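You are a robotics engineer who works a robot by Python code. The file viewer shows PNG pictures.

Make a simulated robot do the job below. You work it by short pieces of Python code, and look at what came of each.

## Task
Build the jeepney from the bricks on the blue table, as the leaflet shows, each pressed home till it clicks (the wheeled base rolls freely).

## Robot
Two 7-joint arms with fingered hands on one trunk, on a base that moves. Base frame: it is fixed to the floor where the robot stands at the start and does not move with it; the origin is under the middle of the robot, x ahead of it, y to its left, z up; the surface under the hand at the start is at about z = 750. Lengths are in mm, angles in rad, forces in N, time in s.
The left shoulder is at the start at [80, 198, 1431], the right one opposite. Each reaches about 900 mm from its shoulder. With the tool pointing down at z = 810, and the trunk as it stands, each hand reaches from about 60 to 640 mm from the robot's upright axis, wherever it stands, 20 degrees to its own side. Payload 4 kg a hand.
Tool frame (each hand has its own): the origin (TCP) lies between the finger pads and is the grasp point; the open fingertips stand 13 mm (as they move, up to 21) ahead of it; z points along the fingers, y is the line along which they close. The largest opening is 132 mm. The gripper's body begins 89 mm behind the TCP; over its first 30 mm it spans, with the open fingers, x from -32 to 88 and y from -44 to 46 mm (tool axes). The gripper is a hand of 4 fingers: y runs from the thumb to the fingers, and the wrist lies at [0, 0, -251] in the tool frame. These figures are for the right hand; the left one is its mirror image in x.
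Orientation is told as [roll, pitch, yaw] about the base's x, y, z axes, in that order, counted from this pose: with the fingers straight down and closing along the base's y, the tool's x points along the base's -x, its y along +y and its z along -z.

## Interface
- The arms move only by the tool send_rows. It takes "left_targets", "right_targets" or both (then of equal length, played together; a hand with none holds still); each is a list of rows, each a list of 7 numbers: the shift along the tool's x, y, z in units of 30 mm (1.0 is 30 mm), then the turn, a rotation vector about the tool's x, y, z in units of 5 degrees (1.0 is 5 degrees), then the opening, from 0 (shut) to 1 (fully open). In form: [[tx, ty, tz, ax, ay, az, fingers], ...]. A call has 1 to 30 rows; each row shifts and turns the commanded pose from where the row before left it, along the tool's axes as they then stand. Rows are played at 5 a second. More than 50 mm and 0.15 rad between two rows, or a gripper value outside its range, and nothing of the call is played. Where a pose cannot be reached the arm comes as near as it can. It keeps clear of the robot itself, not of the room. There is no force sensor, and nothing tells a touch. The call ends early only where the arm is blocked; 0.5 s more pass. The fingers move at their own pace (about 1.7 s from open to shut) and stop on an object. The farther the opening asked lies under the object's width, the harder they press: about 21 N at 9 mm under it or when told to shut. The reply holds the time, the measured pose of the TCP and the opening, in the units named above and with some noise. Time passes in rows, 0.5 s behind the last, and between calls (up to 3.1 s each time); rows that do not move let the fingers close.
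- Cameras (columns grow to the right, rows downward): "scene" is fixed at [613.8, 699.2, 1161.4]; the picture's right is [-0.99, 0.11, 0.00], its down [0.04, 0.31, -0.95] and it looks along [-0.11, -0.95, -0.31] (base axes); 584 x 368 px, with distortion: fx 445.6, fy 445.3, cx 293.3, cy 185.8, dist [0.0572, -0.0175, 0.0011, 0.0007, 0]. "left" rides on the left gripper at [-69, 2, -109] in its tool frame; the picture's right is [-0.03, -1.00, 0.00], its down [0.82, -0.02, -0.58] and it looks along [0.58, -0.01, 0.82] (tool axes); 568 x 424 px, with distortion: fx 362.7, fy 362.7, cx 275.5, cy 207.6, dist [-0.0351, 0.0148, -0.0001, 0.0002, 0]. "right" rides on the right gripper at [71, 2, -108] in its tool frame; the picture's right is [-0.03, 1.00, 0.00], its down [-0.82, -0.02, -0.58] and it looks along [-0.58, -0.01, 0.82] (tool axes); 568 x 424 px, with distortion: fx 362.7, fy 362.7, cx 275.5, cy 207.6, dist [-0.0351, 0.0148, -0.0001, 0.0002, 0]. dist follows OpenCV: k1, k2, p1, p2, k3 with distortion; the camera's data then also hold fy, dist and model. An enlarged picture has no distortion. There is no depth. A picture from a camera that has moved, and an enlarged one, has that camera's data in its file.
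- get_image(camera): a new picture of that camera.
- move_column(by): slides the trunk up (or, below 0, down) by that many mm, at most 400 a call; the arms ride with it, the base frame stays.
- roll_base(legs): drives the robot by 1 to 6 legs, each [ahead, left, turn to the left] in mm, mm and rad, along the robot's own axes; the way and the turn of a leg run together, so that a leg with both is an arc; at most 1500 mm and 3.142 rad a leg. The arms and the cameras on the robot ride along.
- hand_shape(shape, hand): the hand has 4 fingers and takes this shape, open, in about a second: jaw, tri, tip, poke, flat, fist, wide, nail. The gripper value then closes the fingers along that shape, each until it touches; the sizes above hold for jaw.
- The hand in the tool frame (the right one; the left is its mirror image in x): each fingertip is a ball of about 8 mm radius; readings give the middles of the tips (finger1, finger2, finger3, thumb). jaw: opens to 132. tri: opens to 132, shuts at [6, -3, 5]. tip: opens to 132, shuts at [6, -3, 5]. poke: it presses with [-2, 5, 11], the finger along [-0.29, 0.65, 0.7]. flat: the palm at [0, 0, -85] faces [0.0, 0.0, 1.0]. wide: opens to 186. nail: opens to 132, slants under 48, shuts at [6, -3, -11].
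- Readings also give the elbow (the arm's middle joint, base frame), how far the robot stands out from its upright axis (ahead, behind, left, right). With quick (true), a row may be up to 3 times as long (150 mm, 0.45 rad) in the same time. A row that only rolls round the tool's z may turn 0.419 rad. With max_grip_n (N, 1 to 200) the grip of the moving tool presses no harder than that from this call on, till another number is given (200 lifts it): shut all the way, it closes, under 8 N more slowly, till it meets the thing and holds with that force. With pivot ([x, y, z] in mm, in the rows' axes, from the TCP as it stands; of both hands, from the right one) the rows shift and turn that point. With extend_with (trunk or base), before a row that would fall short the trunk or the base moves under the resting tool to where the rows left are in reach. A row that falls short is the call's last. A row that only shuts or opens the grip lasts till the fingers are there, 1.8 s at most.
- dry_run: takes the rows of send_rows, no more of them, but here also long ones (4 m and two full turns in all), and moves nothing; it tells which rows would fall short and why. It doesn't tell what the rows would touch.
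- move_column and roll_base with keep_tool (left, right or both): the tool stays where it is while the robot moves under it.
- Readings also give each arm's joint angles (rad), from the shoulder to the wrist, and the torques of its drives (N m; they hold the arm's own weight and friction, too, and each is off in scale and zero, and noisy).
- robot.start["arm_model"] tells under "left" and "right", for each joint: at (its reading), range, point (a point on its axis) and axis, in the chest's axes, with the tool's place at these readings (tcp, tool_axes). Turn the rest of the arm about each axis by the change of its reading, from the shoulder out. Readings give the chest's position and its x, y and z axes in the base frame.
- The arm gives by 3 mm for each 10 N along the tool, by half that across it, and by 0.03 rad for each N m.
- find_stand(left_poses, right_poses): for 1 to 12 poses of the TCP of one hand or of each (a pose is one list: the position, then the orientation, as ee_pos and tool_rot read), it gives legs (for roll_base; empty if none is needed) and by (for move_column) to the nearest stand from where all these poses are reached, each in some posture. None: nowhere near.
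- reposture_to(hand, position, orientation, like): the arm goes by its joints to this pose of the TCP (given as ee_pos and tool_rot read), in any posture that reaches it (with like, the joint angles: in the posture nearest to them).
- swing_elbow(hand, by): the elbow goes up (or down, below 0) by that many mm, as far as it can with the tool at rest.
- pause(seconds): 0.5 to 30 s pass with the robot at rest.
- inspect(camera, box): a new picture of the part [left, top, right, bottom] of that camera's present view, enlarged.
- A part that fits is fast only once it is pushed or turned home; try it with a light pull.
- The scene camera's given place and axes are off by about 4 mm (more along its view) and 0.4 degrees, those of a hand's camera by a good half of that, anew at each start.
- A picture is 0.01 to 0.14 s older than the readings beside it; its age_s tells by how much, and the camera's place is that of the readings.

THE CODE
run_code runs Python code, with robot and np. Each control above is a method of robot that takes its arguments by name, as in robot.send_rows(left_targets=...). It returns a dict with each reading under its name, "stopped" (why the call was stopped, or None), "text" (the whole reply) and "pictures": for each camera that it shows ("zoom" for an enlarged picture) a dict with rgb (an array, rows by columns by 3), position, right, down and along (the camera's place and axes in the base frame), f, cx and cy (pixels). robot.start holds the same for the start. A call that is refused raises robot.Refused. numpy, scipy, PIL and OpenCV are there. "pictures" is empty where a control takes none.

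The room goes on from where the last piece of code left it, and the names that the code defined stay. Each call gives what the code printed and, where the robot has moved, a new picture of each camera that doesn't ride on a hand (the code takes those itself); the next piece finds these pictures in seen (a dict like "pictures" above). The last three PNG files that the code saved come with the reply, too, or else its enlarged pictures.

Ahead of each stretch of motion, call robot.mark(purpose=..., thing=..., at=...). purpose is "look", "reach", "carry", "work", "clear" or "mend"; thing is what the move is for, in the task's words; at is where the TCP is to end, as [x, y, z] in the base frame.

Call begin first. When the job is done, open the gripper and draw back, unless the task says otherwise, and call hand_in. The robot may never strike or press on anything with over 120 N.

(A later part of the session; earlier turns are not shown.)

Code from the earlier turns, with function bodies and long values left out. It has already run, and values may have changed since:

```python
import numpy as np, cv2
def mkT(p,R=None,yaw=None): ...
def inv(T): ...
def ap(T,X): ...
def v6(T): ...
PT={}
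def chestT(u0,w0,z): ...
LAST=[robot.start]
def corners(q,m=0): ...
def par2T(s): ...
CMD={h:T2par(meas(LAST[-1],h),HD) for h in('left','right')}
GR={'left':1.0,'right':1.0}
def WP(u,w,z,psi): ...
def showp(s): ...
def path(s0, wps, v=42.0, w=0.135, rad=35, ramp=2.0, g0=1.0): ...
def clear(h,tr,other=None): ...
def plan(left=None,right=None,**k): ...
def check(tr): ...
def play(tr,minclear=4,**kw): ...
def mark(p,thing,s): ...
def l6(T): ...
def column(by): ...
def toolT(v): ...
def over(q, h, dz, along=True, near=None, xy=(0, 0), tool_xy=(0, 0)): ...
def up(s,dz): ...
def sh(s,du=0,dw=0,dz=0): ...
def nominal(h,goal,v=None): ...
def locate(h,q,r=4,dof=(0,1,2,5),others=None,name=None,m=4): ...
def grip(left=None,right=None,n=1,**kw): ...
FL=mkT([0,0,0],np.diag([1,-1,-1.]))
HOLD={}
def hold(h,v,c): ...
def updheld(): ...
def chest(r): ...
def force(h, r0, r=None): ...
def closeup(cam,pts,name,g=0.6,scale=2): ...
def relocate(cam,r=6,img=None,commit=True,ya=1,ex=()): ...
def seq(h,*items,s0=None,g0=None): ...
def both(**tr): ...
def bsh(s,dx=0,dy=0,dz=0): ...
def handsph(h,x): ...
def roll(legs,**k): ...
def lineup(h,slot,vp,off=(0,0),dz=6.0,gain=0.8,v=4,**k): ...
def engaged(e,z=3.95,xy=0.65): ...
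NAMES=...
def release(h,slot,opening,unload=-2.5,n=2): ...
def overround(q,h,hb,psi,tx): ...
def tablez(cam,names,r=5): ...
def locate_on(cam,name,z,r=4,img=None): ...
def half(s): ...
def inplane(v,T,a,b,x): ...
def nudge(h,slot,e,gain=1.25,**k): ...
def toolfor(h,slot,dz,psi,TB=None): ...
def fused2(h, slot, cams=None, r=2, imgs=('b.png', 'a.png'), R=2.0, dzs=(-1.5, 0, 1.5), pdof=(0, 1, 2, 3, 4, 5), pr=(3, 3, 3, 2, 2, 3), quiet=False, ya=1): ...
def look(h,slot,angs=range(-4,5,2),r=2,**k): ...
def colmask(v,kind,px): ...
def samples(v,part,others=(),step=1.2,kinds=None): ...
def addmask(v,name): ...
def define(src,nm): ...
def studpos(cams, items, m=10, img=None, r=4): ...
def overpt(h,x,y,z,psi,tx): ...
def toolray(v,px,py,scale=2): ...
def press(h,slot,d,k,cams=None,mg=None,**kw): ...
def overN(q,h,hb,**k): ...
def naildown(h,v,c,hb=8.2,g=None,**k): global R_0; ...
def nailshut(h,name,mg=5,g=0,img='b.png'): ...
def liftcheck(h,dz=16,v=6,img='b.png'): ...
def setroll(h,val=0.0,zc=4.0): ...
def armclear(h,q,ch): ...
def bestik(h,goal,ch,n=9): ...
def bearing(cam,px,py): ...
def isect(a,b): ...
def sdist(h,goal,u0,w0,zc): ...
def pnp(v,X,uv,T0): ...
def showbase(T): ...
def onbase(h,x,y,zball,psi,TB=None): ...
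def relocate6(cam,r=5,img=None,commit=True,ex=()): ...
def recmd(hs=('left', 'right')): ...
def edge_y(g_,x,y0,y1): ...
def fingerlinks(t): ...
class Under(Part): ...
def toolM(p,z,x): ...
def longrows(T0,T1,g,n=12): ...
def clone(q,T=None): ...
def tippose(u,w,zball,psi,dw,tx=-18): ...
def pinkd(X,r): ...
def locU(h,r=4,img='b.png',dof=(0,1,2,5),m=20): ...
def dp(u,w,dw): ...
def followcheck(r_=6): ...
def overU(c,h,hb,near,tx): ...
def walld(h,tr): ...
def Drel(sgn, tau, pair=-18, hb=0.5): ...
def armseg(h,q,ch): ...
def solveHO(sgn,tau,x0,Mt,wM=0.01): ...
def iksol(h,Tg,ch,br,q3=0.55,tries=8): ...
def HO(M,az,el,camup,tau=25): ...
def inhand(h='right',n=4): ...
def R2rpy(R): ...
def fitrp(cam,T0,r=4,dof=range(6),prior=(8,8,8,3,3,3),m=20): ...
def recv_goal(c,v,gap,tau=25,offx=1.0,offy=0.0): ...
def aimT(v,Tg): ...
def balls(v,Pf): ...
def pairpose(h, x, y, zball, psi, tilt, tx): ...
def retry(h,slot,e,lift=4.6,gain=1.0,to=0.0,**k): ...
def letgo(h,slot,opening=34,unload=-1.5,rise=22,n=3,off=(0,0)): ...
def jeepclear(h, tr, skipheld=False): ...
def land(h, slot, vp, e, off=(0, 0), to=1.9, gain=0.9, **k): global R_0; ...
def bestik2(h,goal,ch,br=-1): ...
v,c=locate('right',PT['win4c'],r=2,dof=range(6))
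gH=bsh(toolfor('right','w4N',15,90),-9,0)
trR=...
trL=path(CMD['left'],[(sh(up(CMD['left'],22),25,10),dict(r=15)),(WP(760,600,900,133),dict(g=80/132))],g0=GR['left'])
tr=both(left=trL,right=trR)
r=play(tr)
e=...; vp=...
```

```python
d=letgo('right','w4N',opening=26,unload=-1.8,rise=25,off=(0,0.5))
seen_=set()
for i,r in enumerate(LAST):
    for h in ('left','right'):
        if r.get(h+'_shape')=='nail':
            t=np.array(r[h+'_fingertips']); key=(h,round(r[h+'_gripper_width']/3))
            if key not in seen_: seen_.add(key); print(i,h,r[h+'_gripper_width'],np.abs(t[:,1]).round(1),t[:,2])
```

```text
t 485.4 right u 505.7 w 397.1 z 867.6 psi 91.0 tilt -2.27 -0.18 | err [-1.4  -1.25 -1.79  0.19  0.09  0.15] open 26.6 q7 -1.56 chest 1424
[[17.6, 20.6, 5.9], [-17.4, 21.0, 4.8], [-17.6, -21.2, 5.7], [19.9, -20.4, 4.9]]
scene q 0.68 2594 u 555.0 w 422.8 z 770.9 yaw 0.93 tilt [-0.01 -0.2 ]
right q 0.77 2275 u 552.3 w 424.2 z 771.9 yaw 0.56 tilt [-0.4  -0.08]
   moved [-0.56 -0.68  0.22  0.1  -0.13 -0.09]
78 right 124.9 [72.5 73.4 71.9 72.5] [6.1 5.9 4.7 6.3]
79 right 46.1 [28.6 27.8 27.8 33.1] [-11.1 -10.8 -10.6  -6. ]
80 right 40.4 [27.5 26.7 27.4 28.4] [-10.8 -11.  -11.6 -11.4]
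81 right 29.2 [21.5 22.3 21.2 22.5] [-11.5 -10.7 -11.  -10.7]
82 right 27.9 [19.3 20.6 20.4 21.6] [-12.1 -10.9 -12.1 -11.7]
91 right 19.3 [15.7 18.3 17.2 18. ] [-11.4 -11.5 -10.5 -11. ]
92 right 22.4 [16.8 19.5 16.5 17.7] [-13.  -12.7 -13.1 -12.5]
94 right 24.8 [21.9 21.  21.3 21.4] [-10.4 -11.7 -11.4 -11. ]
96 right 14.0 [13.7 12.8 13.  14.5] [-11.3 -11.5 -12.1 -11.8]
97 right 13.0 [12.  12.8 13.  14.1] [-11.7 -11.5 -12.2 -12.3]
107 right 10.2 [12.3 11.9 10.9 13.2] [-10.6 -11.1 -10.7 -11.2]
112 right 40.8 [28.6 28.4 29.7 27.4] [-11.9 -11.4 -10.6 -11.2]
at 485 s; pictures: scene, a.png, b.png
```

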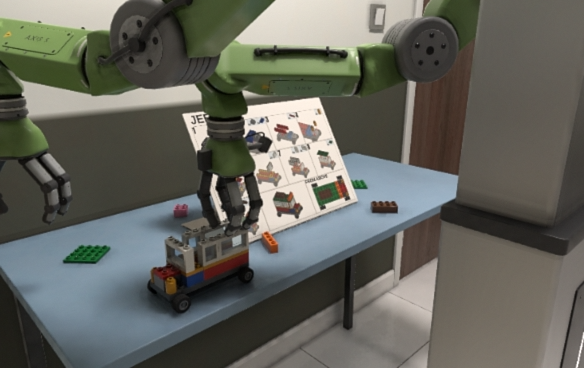

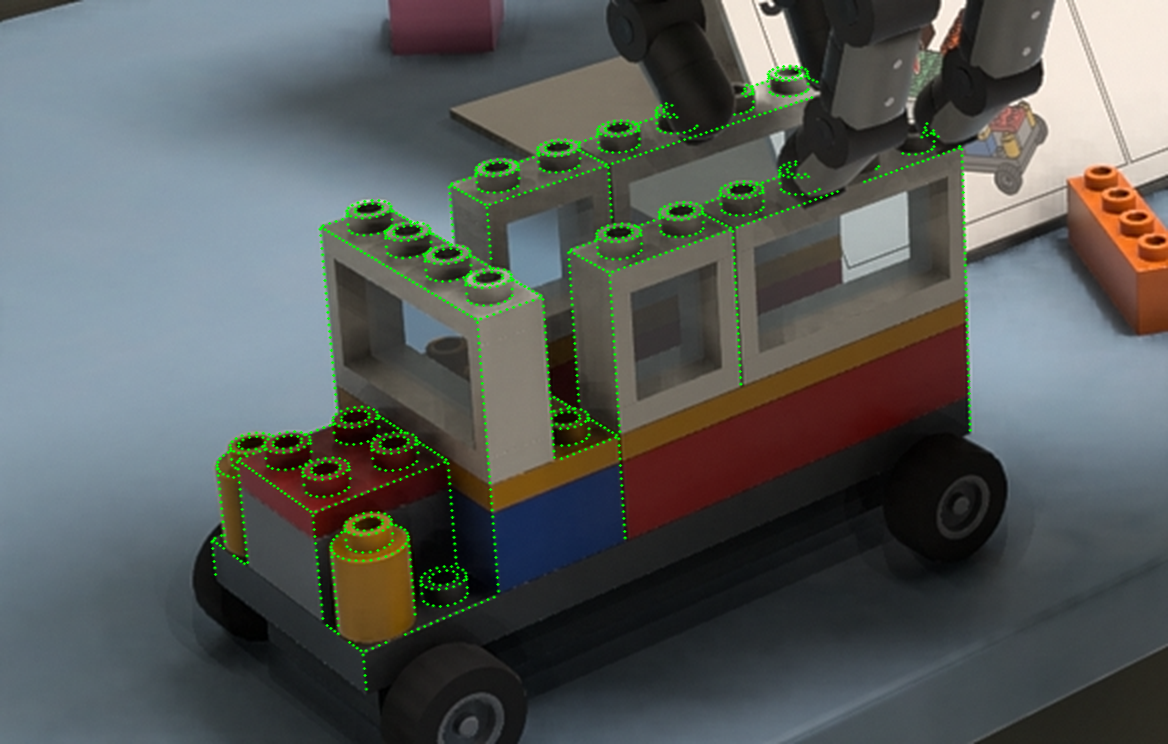

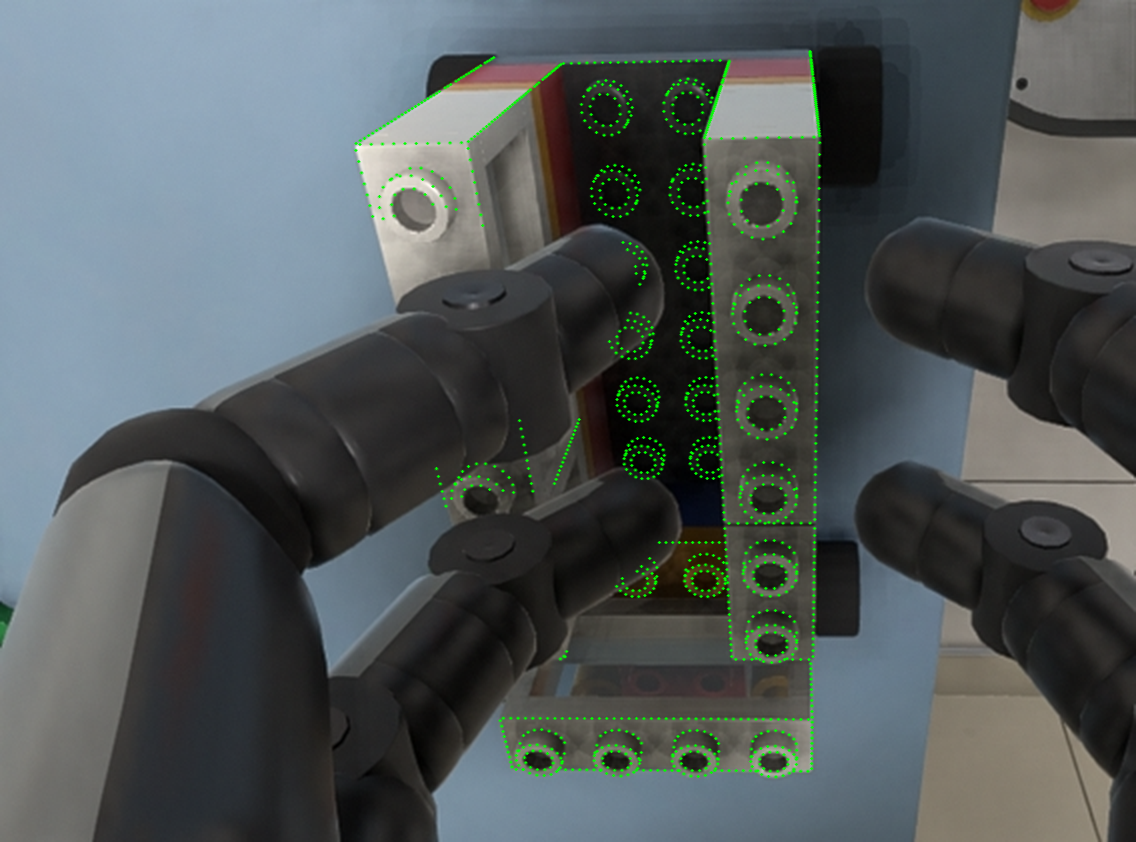

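```python
for n in ('green1','green2'):
    v,c=locate('scene',PT[n],r=6,dof=(0,1,5))
gL=up(over(PT['green1'],'left',9.3,near=133),105); gR=up(over(PT['green2'],'right',9.3,near=47),105); print(showp(gL),'|',showp(gR))
trR=path(CMD['right'],[(bsh(up(CMD['right'],22),-25,0),dict(r=15,v=20)),(WP(370,475,895,85),dict(r=50)),(WP(90,490,885,60),dict(r=50,g=78/132)),(WP(-70,530,875,50),dict(r=40)),gR],g0=GR['right'])
trL=path(CMD['left'],[(gL,dict(v=14))],g0=GR['left'])
tr=both(left=trL,right=trR); check(tr); print([float(x) for x in jeepclear('right',tr['right'])][:6])
print([round(float(iksol('right',par2T(x[:6]),chest(LAST[-1]),-1,q3=0.8)[1]),2) for x in trR[::2]])
ch=chestT(378,80,1343); print(bestik2('left',up(gL,-105),ch)); print(bestik2('right',up(gR,-105),ch))
```

```text
scene green1  u 653.5 w 684.4 z 748.1  yaw(vs u) 43.0 n 1428 inl 0.82 rms 0.39 | in tool 
scene green2  u -91.2 w 600.8 z 748.1  yaw(vs u) -43.0 n 1347 inl 0.51 rms 0.5 | in tool 
u 653.5 w 684.8 z 867.4 psi 132.9 tilt 0.00 0.00 | u -91.5 w 600.6 z 867.4 psi 47.1 tilt 0.00 0.00
left 19 rows; clearance leaflet/other hand (np.float64(157.1), np.float64(199.5))
right 19 rows; clearance leaflet/other hand (np.float64(7.7), np.float64(199.5))
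every row is in reach
left fingertips at the last pose, as now bent (base frame): [[891.0, -125.0, 863.0], [884.0, -160.0, 863.0], [979.0, -177.0, 863.0], [985.0, -141.0, 863.0]]
right fingertips at the last pose, as now bent (base frame): [[272.0, -512.0, 862.0], [308.0, -516.0, 862.0], [304.0, -557.0, 862.0], [267.0, -554.0, 862.0]]
[13.5, 23.0, 27.9, 37.4, 62.5, 95.7]
[-0.2, -0.28, -0.32, -0.38, -0.44, -0.43, -0.34, -0.17, 0.12, 0.44]
[(0.1, 165, -1.64, -2.04), (0.3, 165, -1.57, -2.07), (0.48, 166, -1.4, -2.14), (0.49, 166, -1.38, -2.15), (0.49, 166, -1.38, -2.15)]
[(0.1, 67, -1.71, -2.42), (0.3, 67, -1.66, -2.45), (0.5, 67, -1.55, -2.49), (0.63, 68, -1.41, -2.54), (0.63, 68, -1.41, -2.54), (0.63, 68, -1.41, -2.54)]
at 485 s; pictures: scene, 2006_zoom.png, 2008_zoom.png
```

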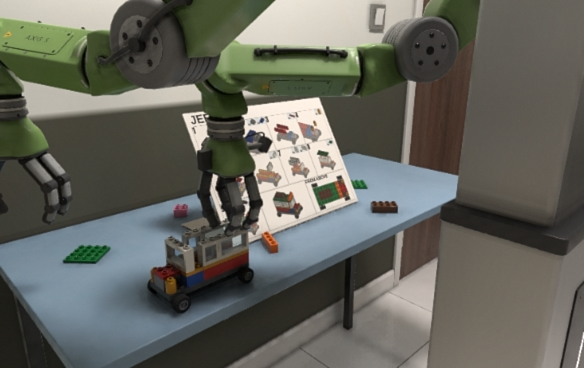

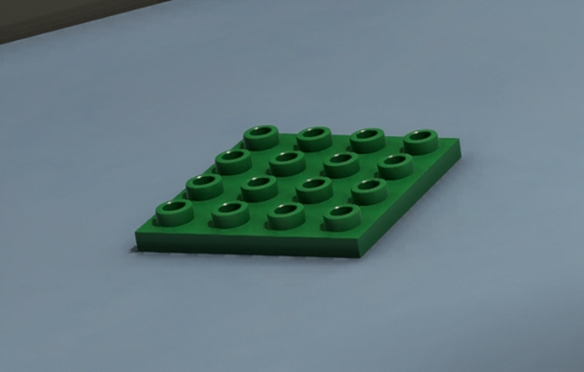

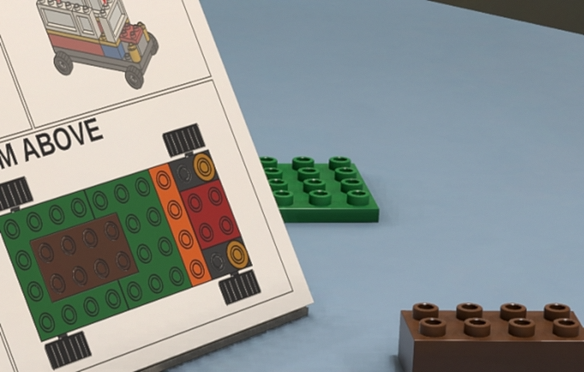

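```python
trR=path(CMD['right'],[(bsh(up(CMD['right'],22),-25,0),dict(r=15,v=20)),(WP(370,475,895,85),dict(r=50)),(WP(90,484,890,60),dict(r=50)),(WP(-88,505,878,48),dict(r=45,g=60/132)),(gR,dict(g=78/132,v=30))],g0=GR['right'])
tr=both(left=trL,right=trR); cl_=clear('right',trR,tr['left']); print(cl_)
assert cl_[0]>18
mark('reach','green roof plates',up(gR,-105)); r=play(tr)
vl,cl=locate('left',PT['green1'],r=6,name='c.png',m=20); vr,cr=locate('right',PT['green2'],r=6,name='b.png',m=20)
print(r['left_fingertips'],r['right_fingertips'],r['right_joint angles'],r['left_joint angles'])
```

```text
(np.float64(33.3), np.float64(199.4))
t 490.6 left u 653.4 w 685.4 z 867.6 psi 133.2 tilt -0.13 -0.09 | err [-0.13  0.58  0.23  0.28 -0.13 -0.09] open 79.0 q7 -1.99 chest 1426
t 490.6 right u -93.2 w 601.7 z 868.8 psi 47.3 tilt 0.07 0.11 | err [-1.67  1.11  1.43  0.22  0.07  0.11] open 77.3 q7 -2.41 chest 1426
left green1  u 653.9 w 683.1 z 750.0  yaw(vs u) 43.0 n 1409 inl 0.87 rms 0.28 | in tool [ -0.72   2.35 117.45]
right green2  u -91.7 w 600.4 z 749.1  yaw(vs u) -43.0 n 1403 inl 0.86 rms 0.32 | in tool [ -2.89   2.52 120.47]
[[-18.2, 47.2, 4.7], [18.6, 47.9, 5.0], [18.1, -48.0, 5.4], [-18.5, -48.0, 5.4]] [[18.3, 46.9, 5.2], [-18.0, 46.8, 5.8], [-18.5, -47.3, 4.9], [19.4, -47.3, 4.8]] [0.559, 0.414, 0.463, 0.585, 0.541, -1.754, -2.412] [0.145, 0.511, 0.3, 0.651, 0.541, -1.754, -1.991]
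at 491 s; pictures: scene, c.png, b.png
```

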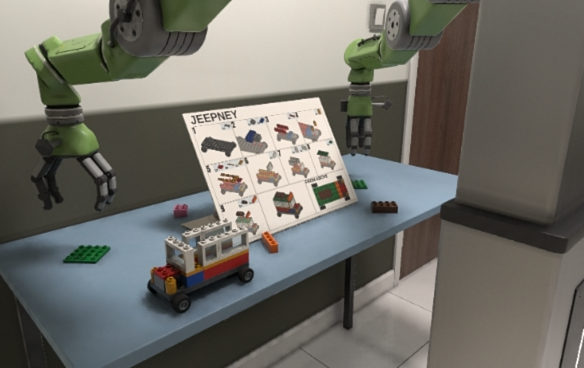

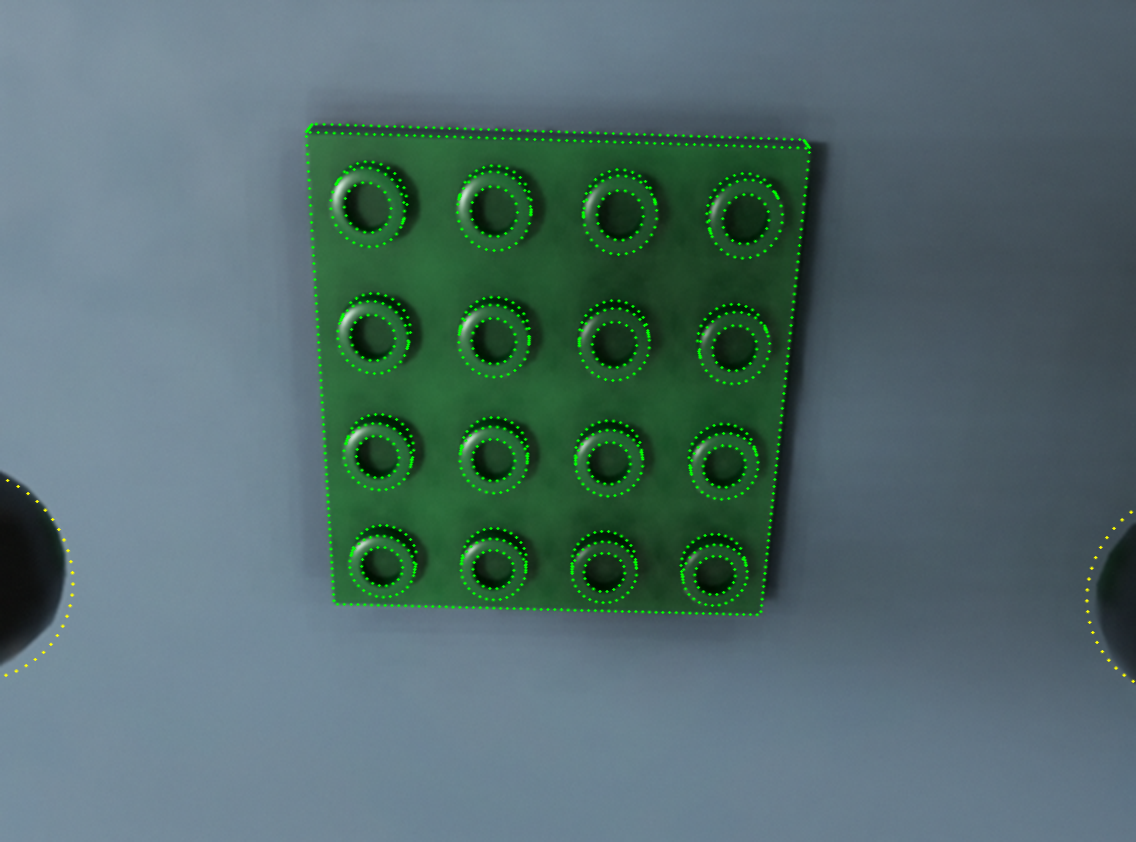

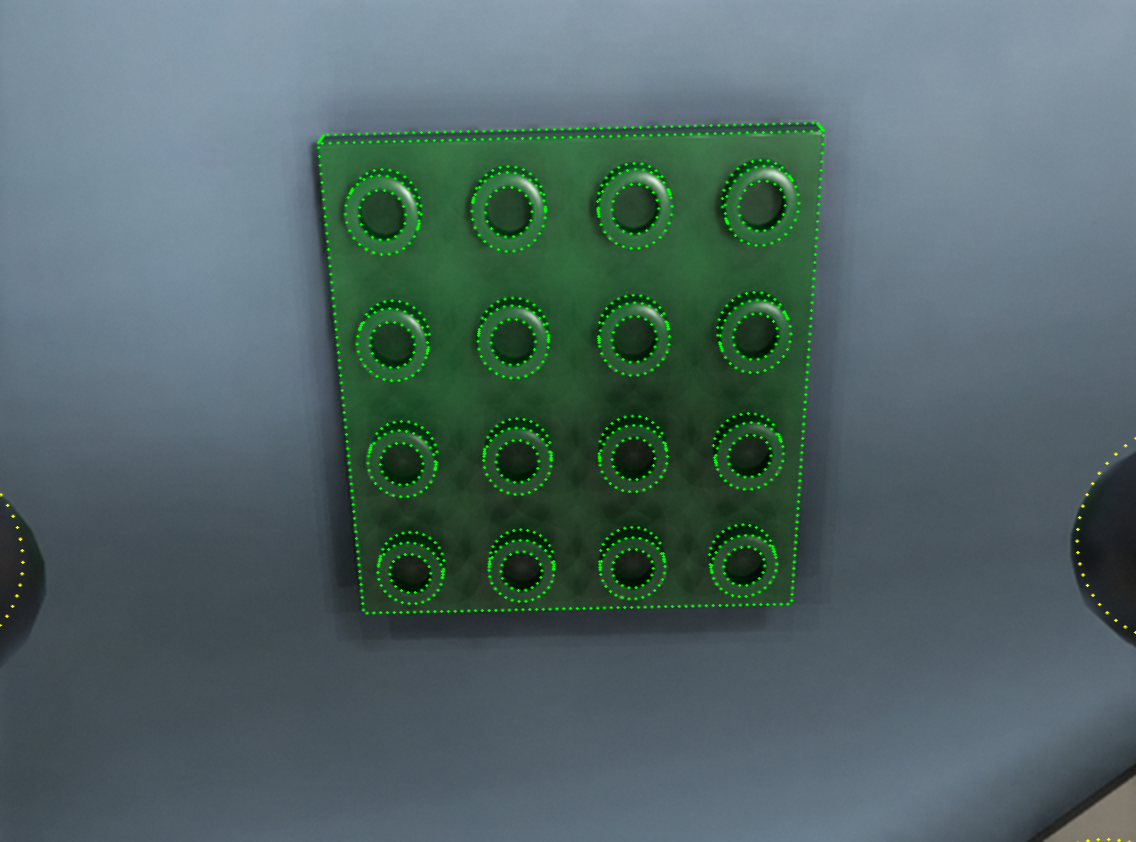

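```python
PT['green1'].T=cl.T.copy(); PT['green2'].T=cr.T.copy()
print(armclear('right',np.array(LAST[-1]['right_joint angles']),mkT([0,0,-82])@chest(LAST[-1]))[0])
column(-82)
vl,cl=locate('left',PT['green1'],r=5,name='c.png',m=25); vr,cr=locate('right',PT['green2'],r=5,name='b.png',m=25)
PT['green1'].T=cl.T.copy(); PT['green2'].T=cr.T.copy()
closeup('scene',corners(cl,40),'a.png')
```

```text
75.82728783949032
t 492.1 left u 653.7 w 685.0 z 785.8 psi 133.2 tilt -0.13 -0.09 | err [ 0.18  0.18  0.43  0.28 -0.13 -0.09] open 79.0 q7 -2.00 chest 1348
t 492.1 right u -92.9 w 599.9 z 787.5 psi 47.3 tilt 0.07 0.11 | err [-1.43 -0.7   2.13  0.22  0.07  0.11] open 77.4 q7 -2.41 chest 1348
left green1  u 653.5 w 684.1 z 748.8  yaw(vs u) 43.0 n 1409 inl 0.84 rms 0.32 | in tool [-0.2   2.81 35.53]
right green2  u -93.1 w 600.1 z 749.6  yaw(vs u) -43.1 n 1403 inl 0.81 rms 0.36 | in tool [-3.36  2.13 38.65]
at 492 s; pictures: scene, c.png, b.png, a.png
```

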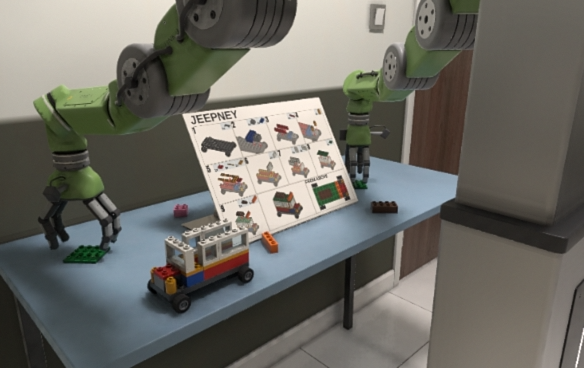

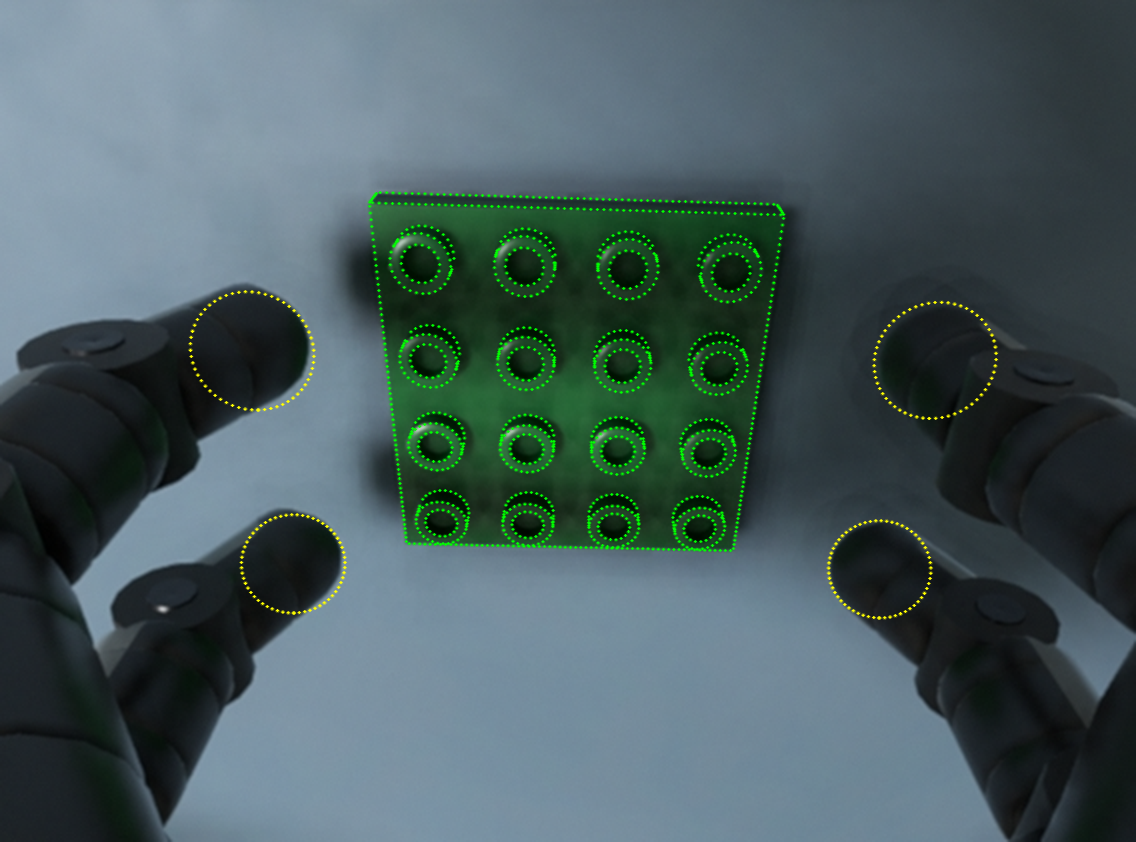

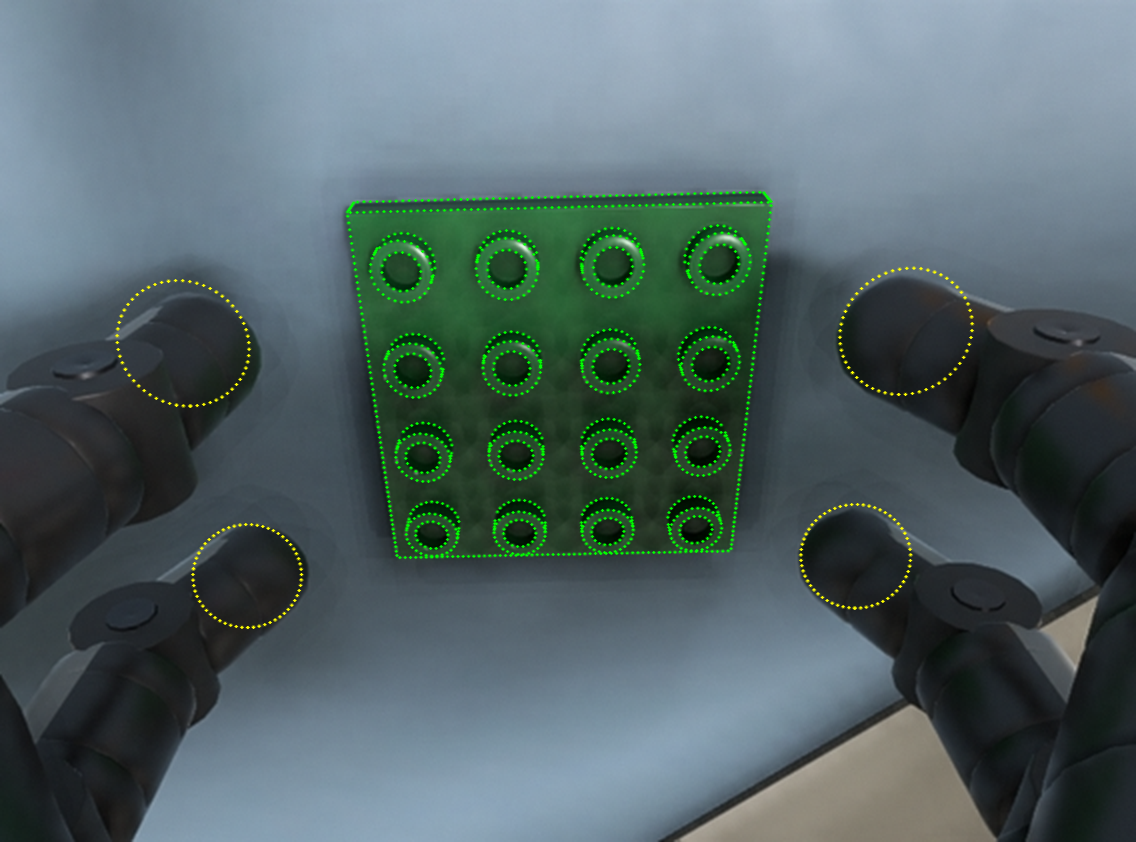

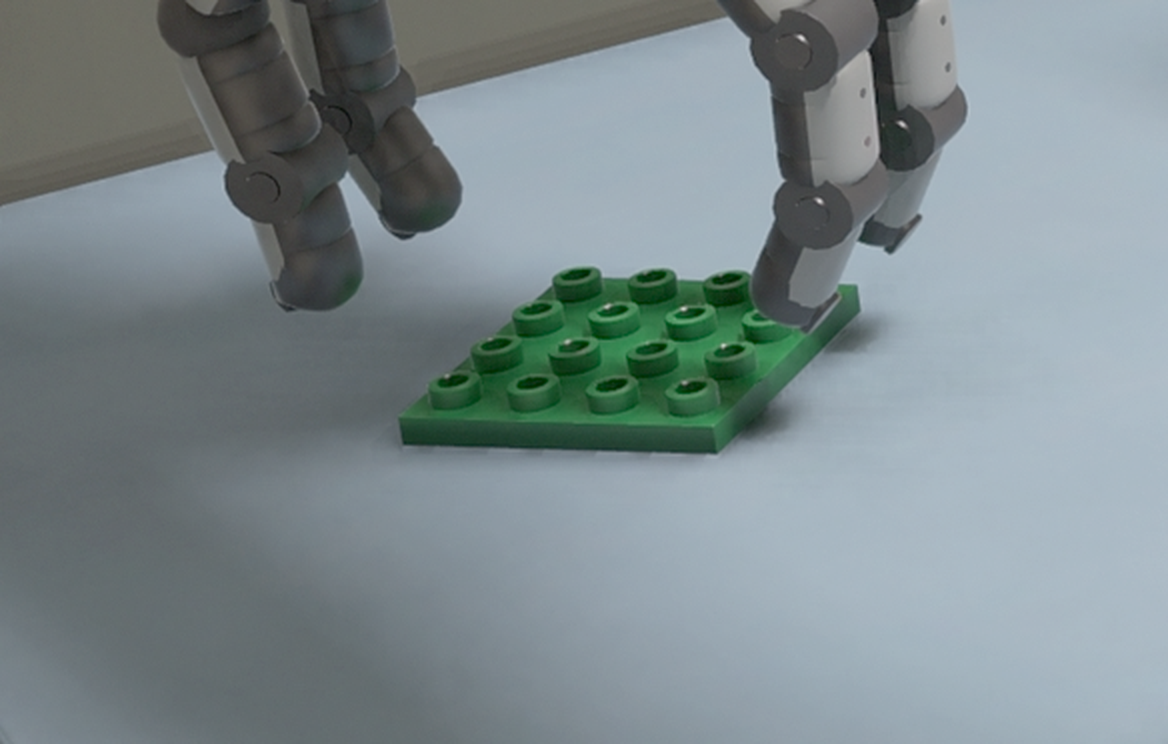

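```python
R_0=LAST[-1]
gL=nominal('left',over(cl,'left',7.0),vl); gR=nominal('right',over(cr,'right',7.0),vr)
tr=both(left=path(CMD['left'],[(up(gL,7),dict(v=7,r=3,g=74/132)),(gL,dict(v=3))],g0=GR['left']),right=path(CMD['right'],[(up(gR,7),dict(v=7,r=3,g=74/132)),(gR,dict(v=3))],g0=GR['right']))
r=play(tr); print(force('left',R_0),force('right',R_0))
vl,cl=locate('left',PT['green1'],r=3,name='c.png',m=22); vr,cr=locate('right',PT['green2'],r=3,name='b.png',m=22)
for h,v,c in (('left',vl,cl),('right',vr,cr)): print(h,ap(inv(c.T)@toolT(v),np.array(r[h+'_fingertips'])).round(1).tolist()); PT[c.name].T=c.T.copy()
closeup('scene',corners(cl,25),'a.png')
```

```text
t 494.0 left u 651.8 w 681.6 z 765.1 psi 132.7 tilt -0.11 0.02 | err [ 0.14 -1.07  3.26  0.22 -0.11  0.02] open 73.7 q7 -2.04 chest 1345
t 494.0 right u -90.2 w 601.8 z 763.9 psi 46.7 tilt 0.11 -0.07 | err [-2.67  0.54  5.17 -0.12  0.11 -0.07] open 74.3 q7 -2.44 chest 1345
[0.8  0.56 3.52] [-0.21 -1.21  9.52]
left green1  u 655.4 w 684.4 z 749.2  yaw(vs u) 43.0 n 1410 inl 0.77 rms 0.38 | in tool [-0.22 -0.46 14.  ]
right green2  u -92.8 w 600.2 z 749.2  yaw(vs u) -42.9 n 1403 inl 0.81 rms 0.35 | in tool [ 0.27  1.22 15.62]
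left [[17.7, 43.9, 9.0], [-18.3, 45.5, 9.5], [-18.7, -44.7, 9.0], [18.9, -44.6, 8.7]]
right [[-17.2, 44.1, 10.2], [19.0, 43.3, 10.5], [17.8, -44.8, 10.5], [-18.6, -46.5, 10.7]]
at 494 s; pictures: scene, c.png, b.png, a.png
```

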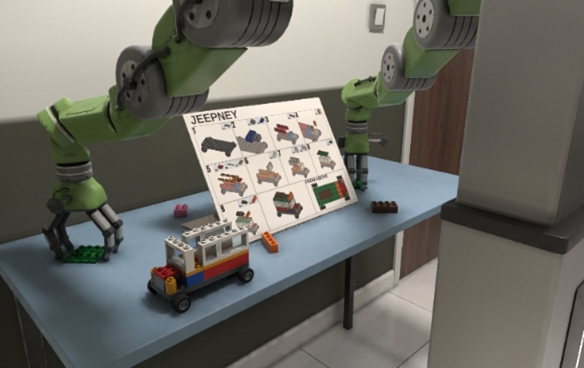

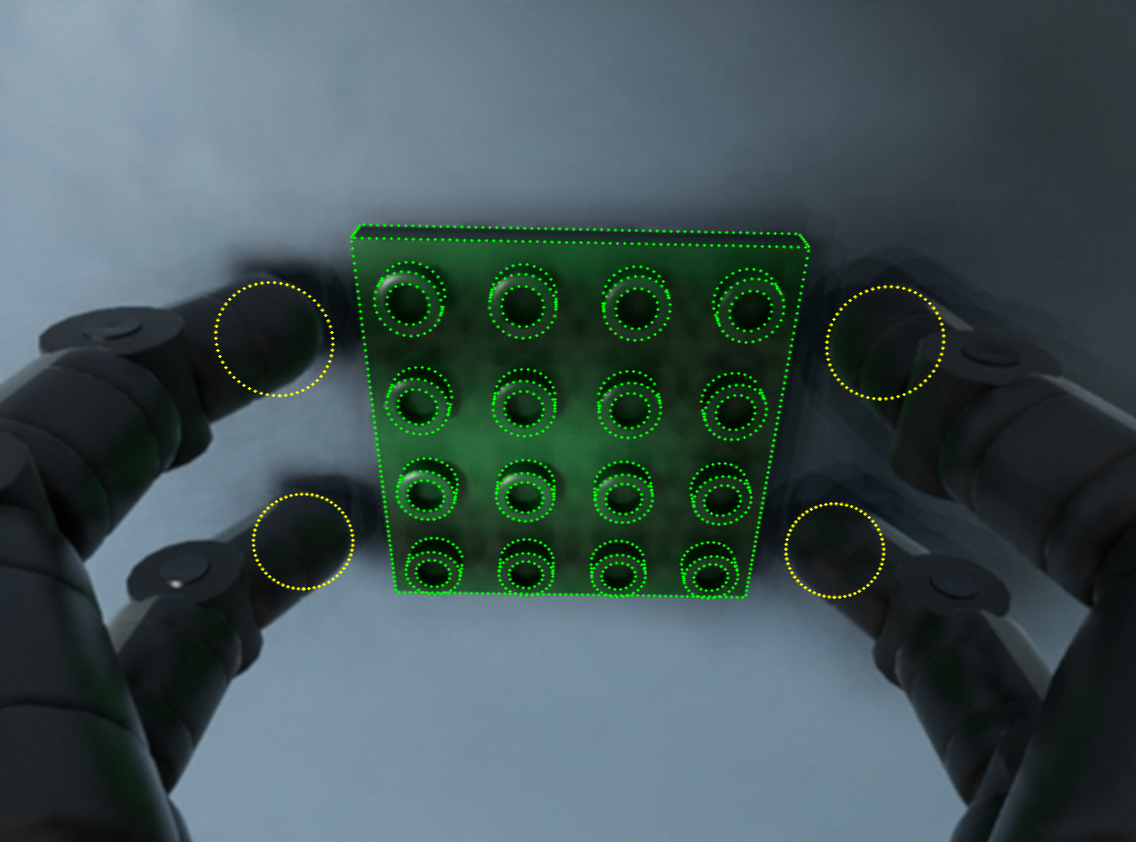

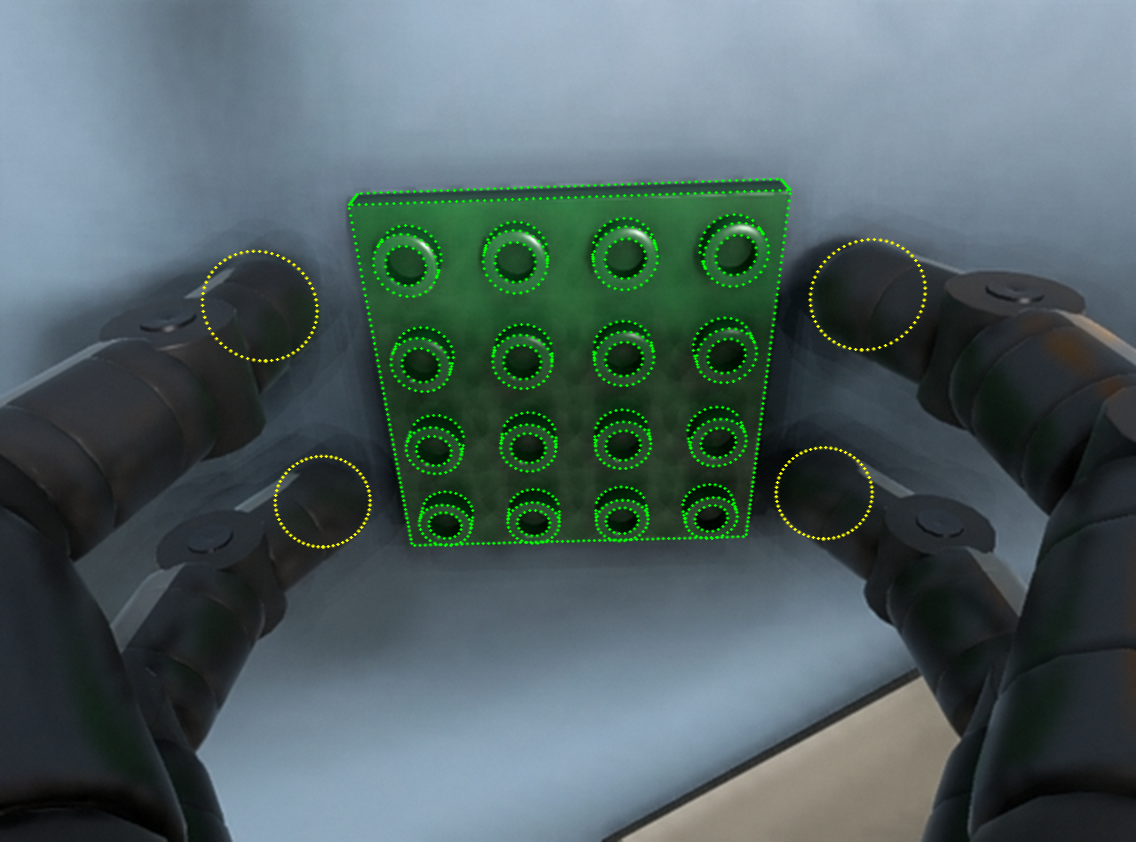

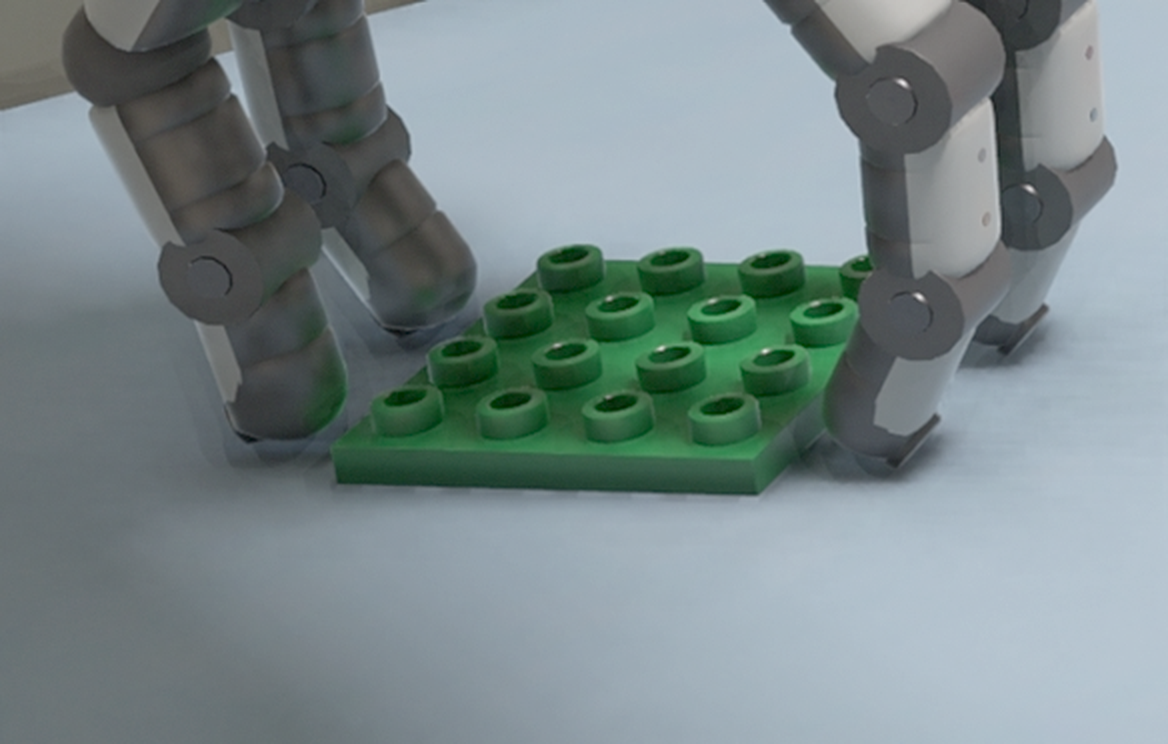

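```python
r=grip(left=52,right=52,n=3,max_grip_n=6); print(force('left',R_0),force('right',R_0))
def both_meas(r,r_=2):
    out={}
    for h,n,img in (('left','green1','c.png'),('right','green2','b.png')):
        v,c=locate(h,PT[n],r=r_,name=img,m=22,dof=range(6)); print('   ',v6(inv(toolT(v))@c.T@FL),ap(inv(c.T)@toolT(v),np.array(r[h+'_fingertips'])).round(1).tolist()); hold(h,v,c)
both_meas(r); closeup('scene',corners(PT['green1'],25),'a.png')
```

```text
t 495.5 left u 652.6 w 682.9 z 765.5 psi 132.7 tilt -0.02 -0.11 | err [ 0.9   0.25  3.66  0.22 -0.02 -0.11] open 57.2 q7 -2.04 chest 1345
t 495.5 right u -90.2 w 602.4 z 764.1 psi 46.7 tilt 0.12 0.04 | err [-2.6   1.1   5.37 -0.12  0.12  0.04] open 57.5 q7 -2.44 chest 1345
[-0.25 -0.68  4.79] [-0.14 -0.3   9.44]
left green1  u 653.5 w 683.2 z 748.7  yaw(vs u) 43.3 n 1409 inl 0.74 rms 0.39 | in tool [ 0.04  0.31 14.7 ]
    [  0.04   0.31  14.7   -0.27  -0.17 179.57] [[17.5, 36.4, 9.4], [-16.9, 37.2, 9.4], [-18.1, -35.9, 10.3], [17.7, -36.9, 10.0]]
right green2  u -92.9 w 600.6 z 749.1  yaw(vs u) -44.2 n 1401 inl 0.78 rms 0.37 | in tool [ 0.49  1.13 15.88]
    [   0.49    1.13   15.88   -0.22    0.39 -178.99] [[-17.8, 37.5, 10.8], [17.7, 36.5, 11.3], [19.7, -37.0, 10.4], [-18.8, -37.8, 10.8]]
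at 496 s; pictures: scene, c.png, b.png, a.png
```

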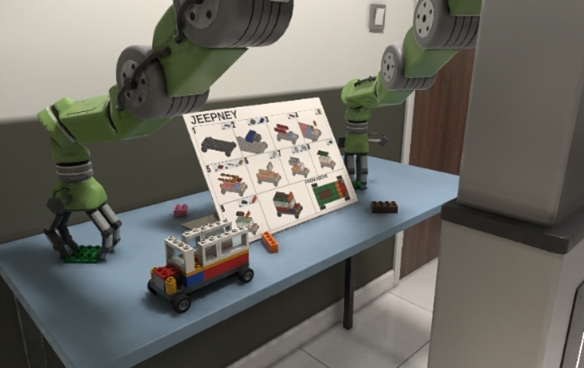

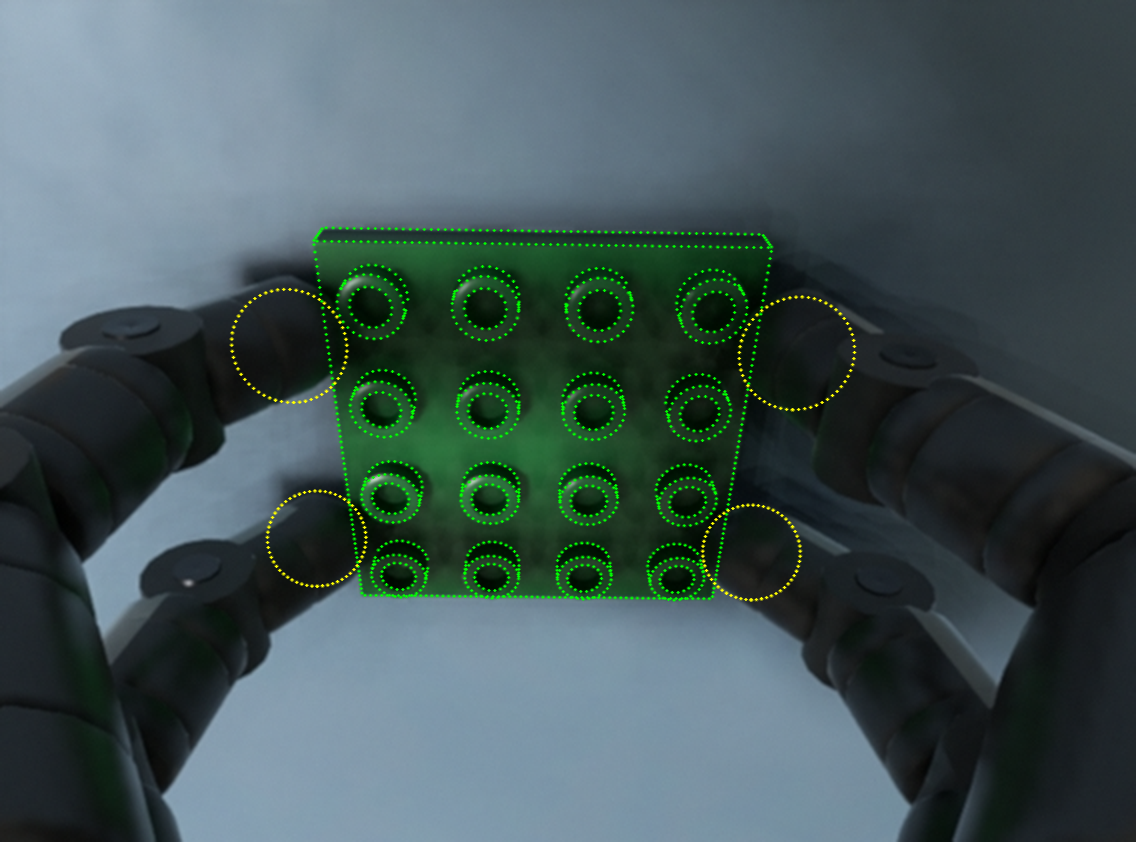

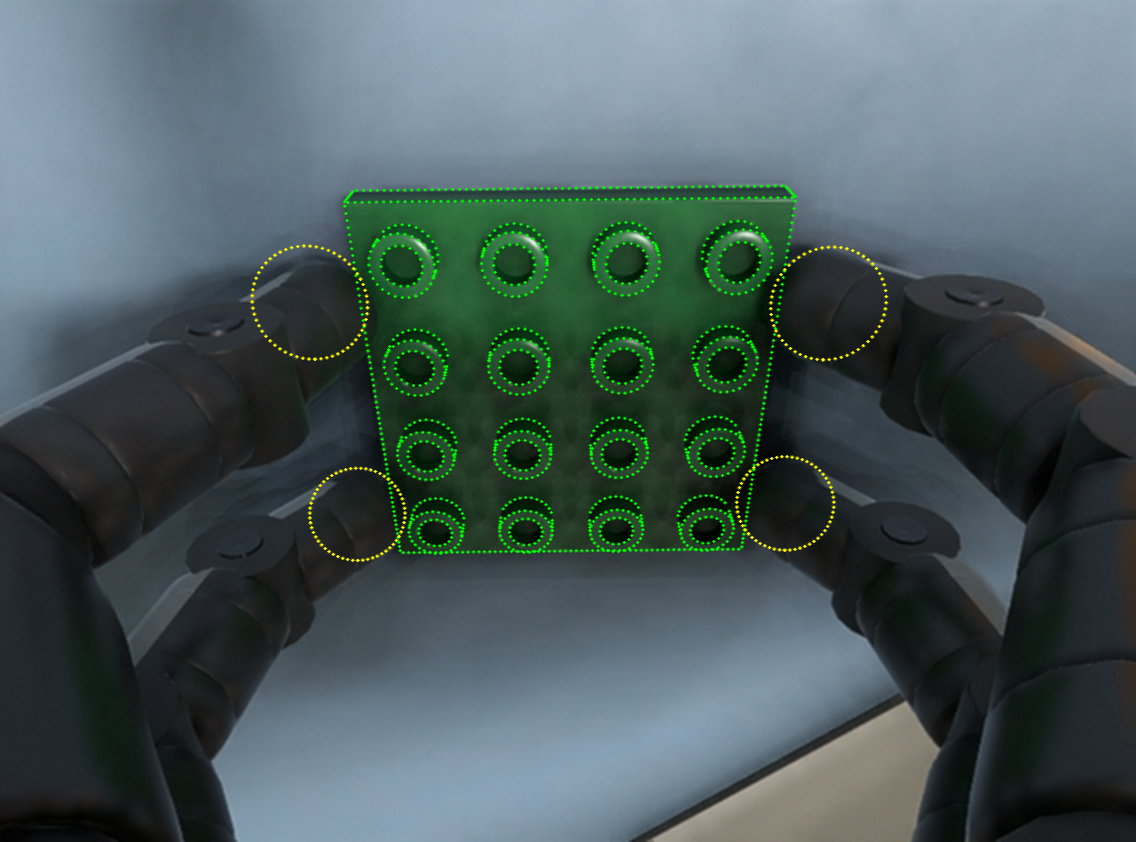

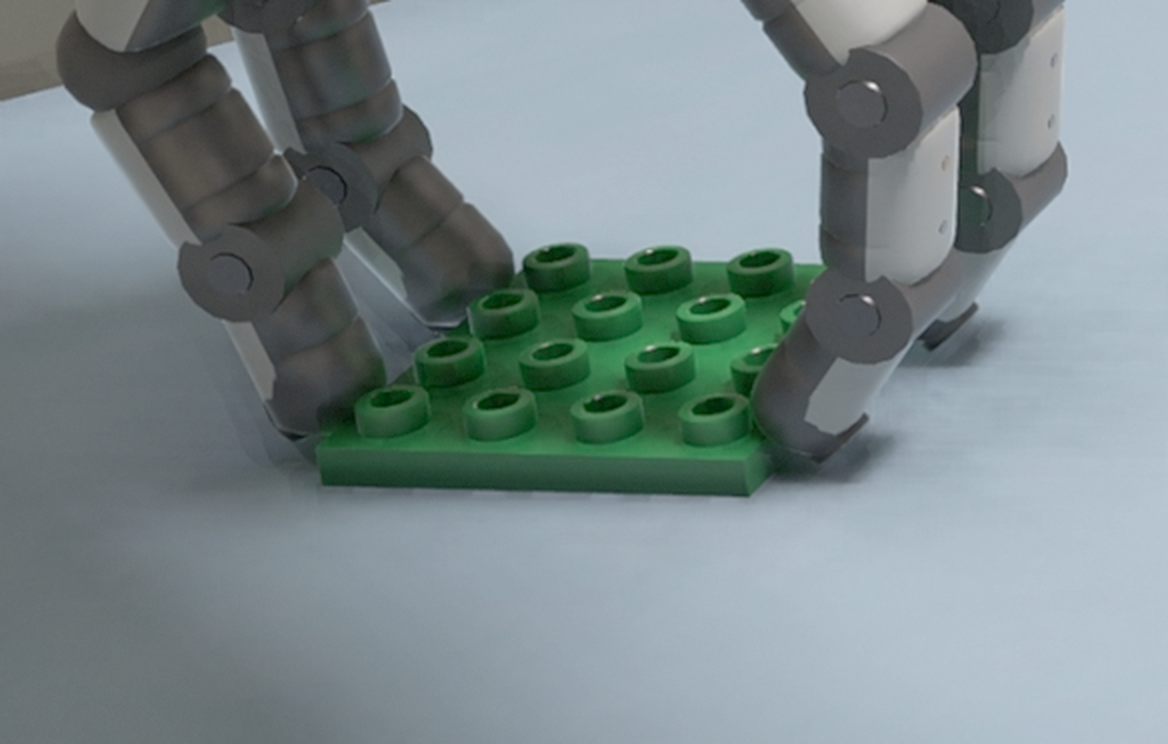

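```python
gL0=CMD['left'].copy(); gR0=CMD['right'].copy()
r=play(plan(left=[(up(gL0,10.5),dict(v=4))],right=[(up(gR0,12),dict(v=4))])); print(r['left_fingertips'],r['right_fingertips'])
for n in ('green1','green2'): PT[n].T[2,3]+=3
both_meas(r,3); closeup('scene',corners(PT['green1'],25),'a.png')
```

```text
t 497.0 left u 652.1 w 682.3 z 773.2 psi 132.7 tilt 0.09 -0.13 | err [ 0.46 -0.33  0.86  0.22  0.09 -0.13] open 45.1 q7 -2.02 chest 1345
t 497.0 right u -89.2 w 601.4 z 772.7 psi 46.7 tilt 0.12 0.04 | err [-1.59  0.11  1.97 -0.12  0.12  0.04] open 42.5 q7 -2.42 chest 1345
[[-17.8, 29.1, 4.6], [18.1, 29.0, 4.9], [18.3, -29.8, 5.7], [-17.8, -29.9, 5.0]] [[18.3, 28.4, 5.8], [-17.8, 29.9, 5.3], [-18.7, -29.0, 4.5], [19.3, -27.5, 5.4]]
left green1  u 655.1 w 683.9 z 749.3  yaw(vs u) 41.8 n 1283 inl 0.81 rms 0.35 | in tool [-1.59 -0.72 22.55]
    [  -1.59   -0.72   22.55    0.26    0.39 -179.04] [[15.8, 30.0, 18.0], [-20.1, 29.3, 17.8], [-19.3, -29.5, 16.8], [16.7, -29.0, 17.4]]
right green2  u -90.3 w 600.1 z 749.2  yaw(vs u) -43.6 n 1260 inl 0.81 rms 0.35 | in tool [-0.16  0.04 23.63]
    [  -0.16    0.04   23.63   -0.13    1.18 -179.65] [[-18.7, 28.0, 18.2], [17.4, 29.7, 18.8], [18.7, -29.2, 18.8], [-19.3, -27.9, 17.8]]
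at 497 s; pictures: scene, c.png, b.png, a.png
```

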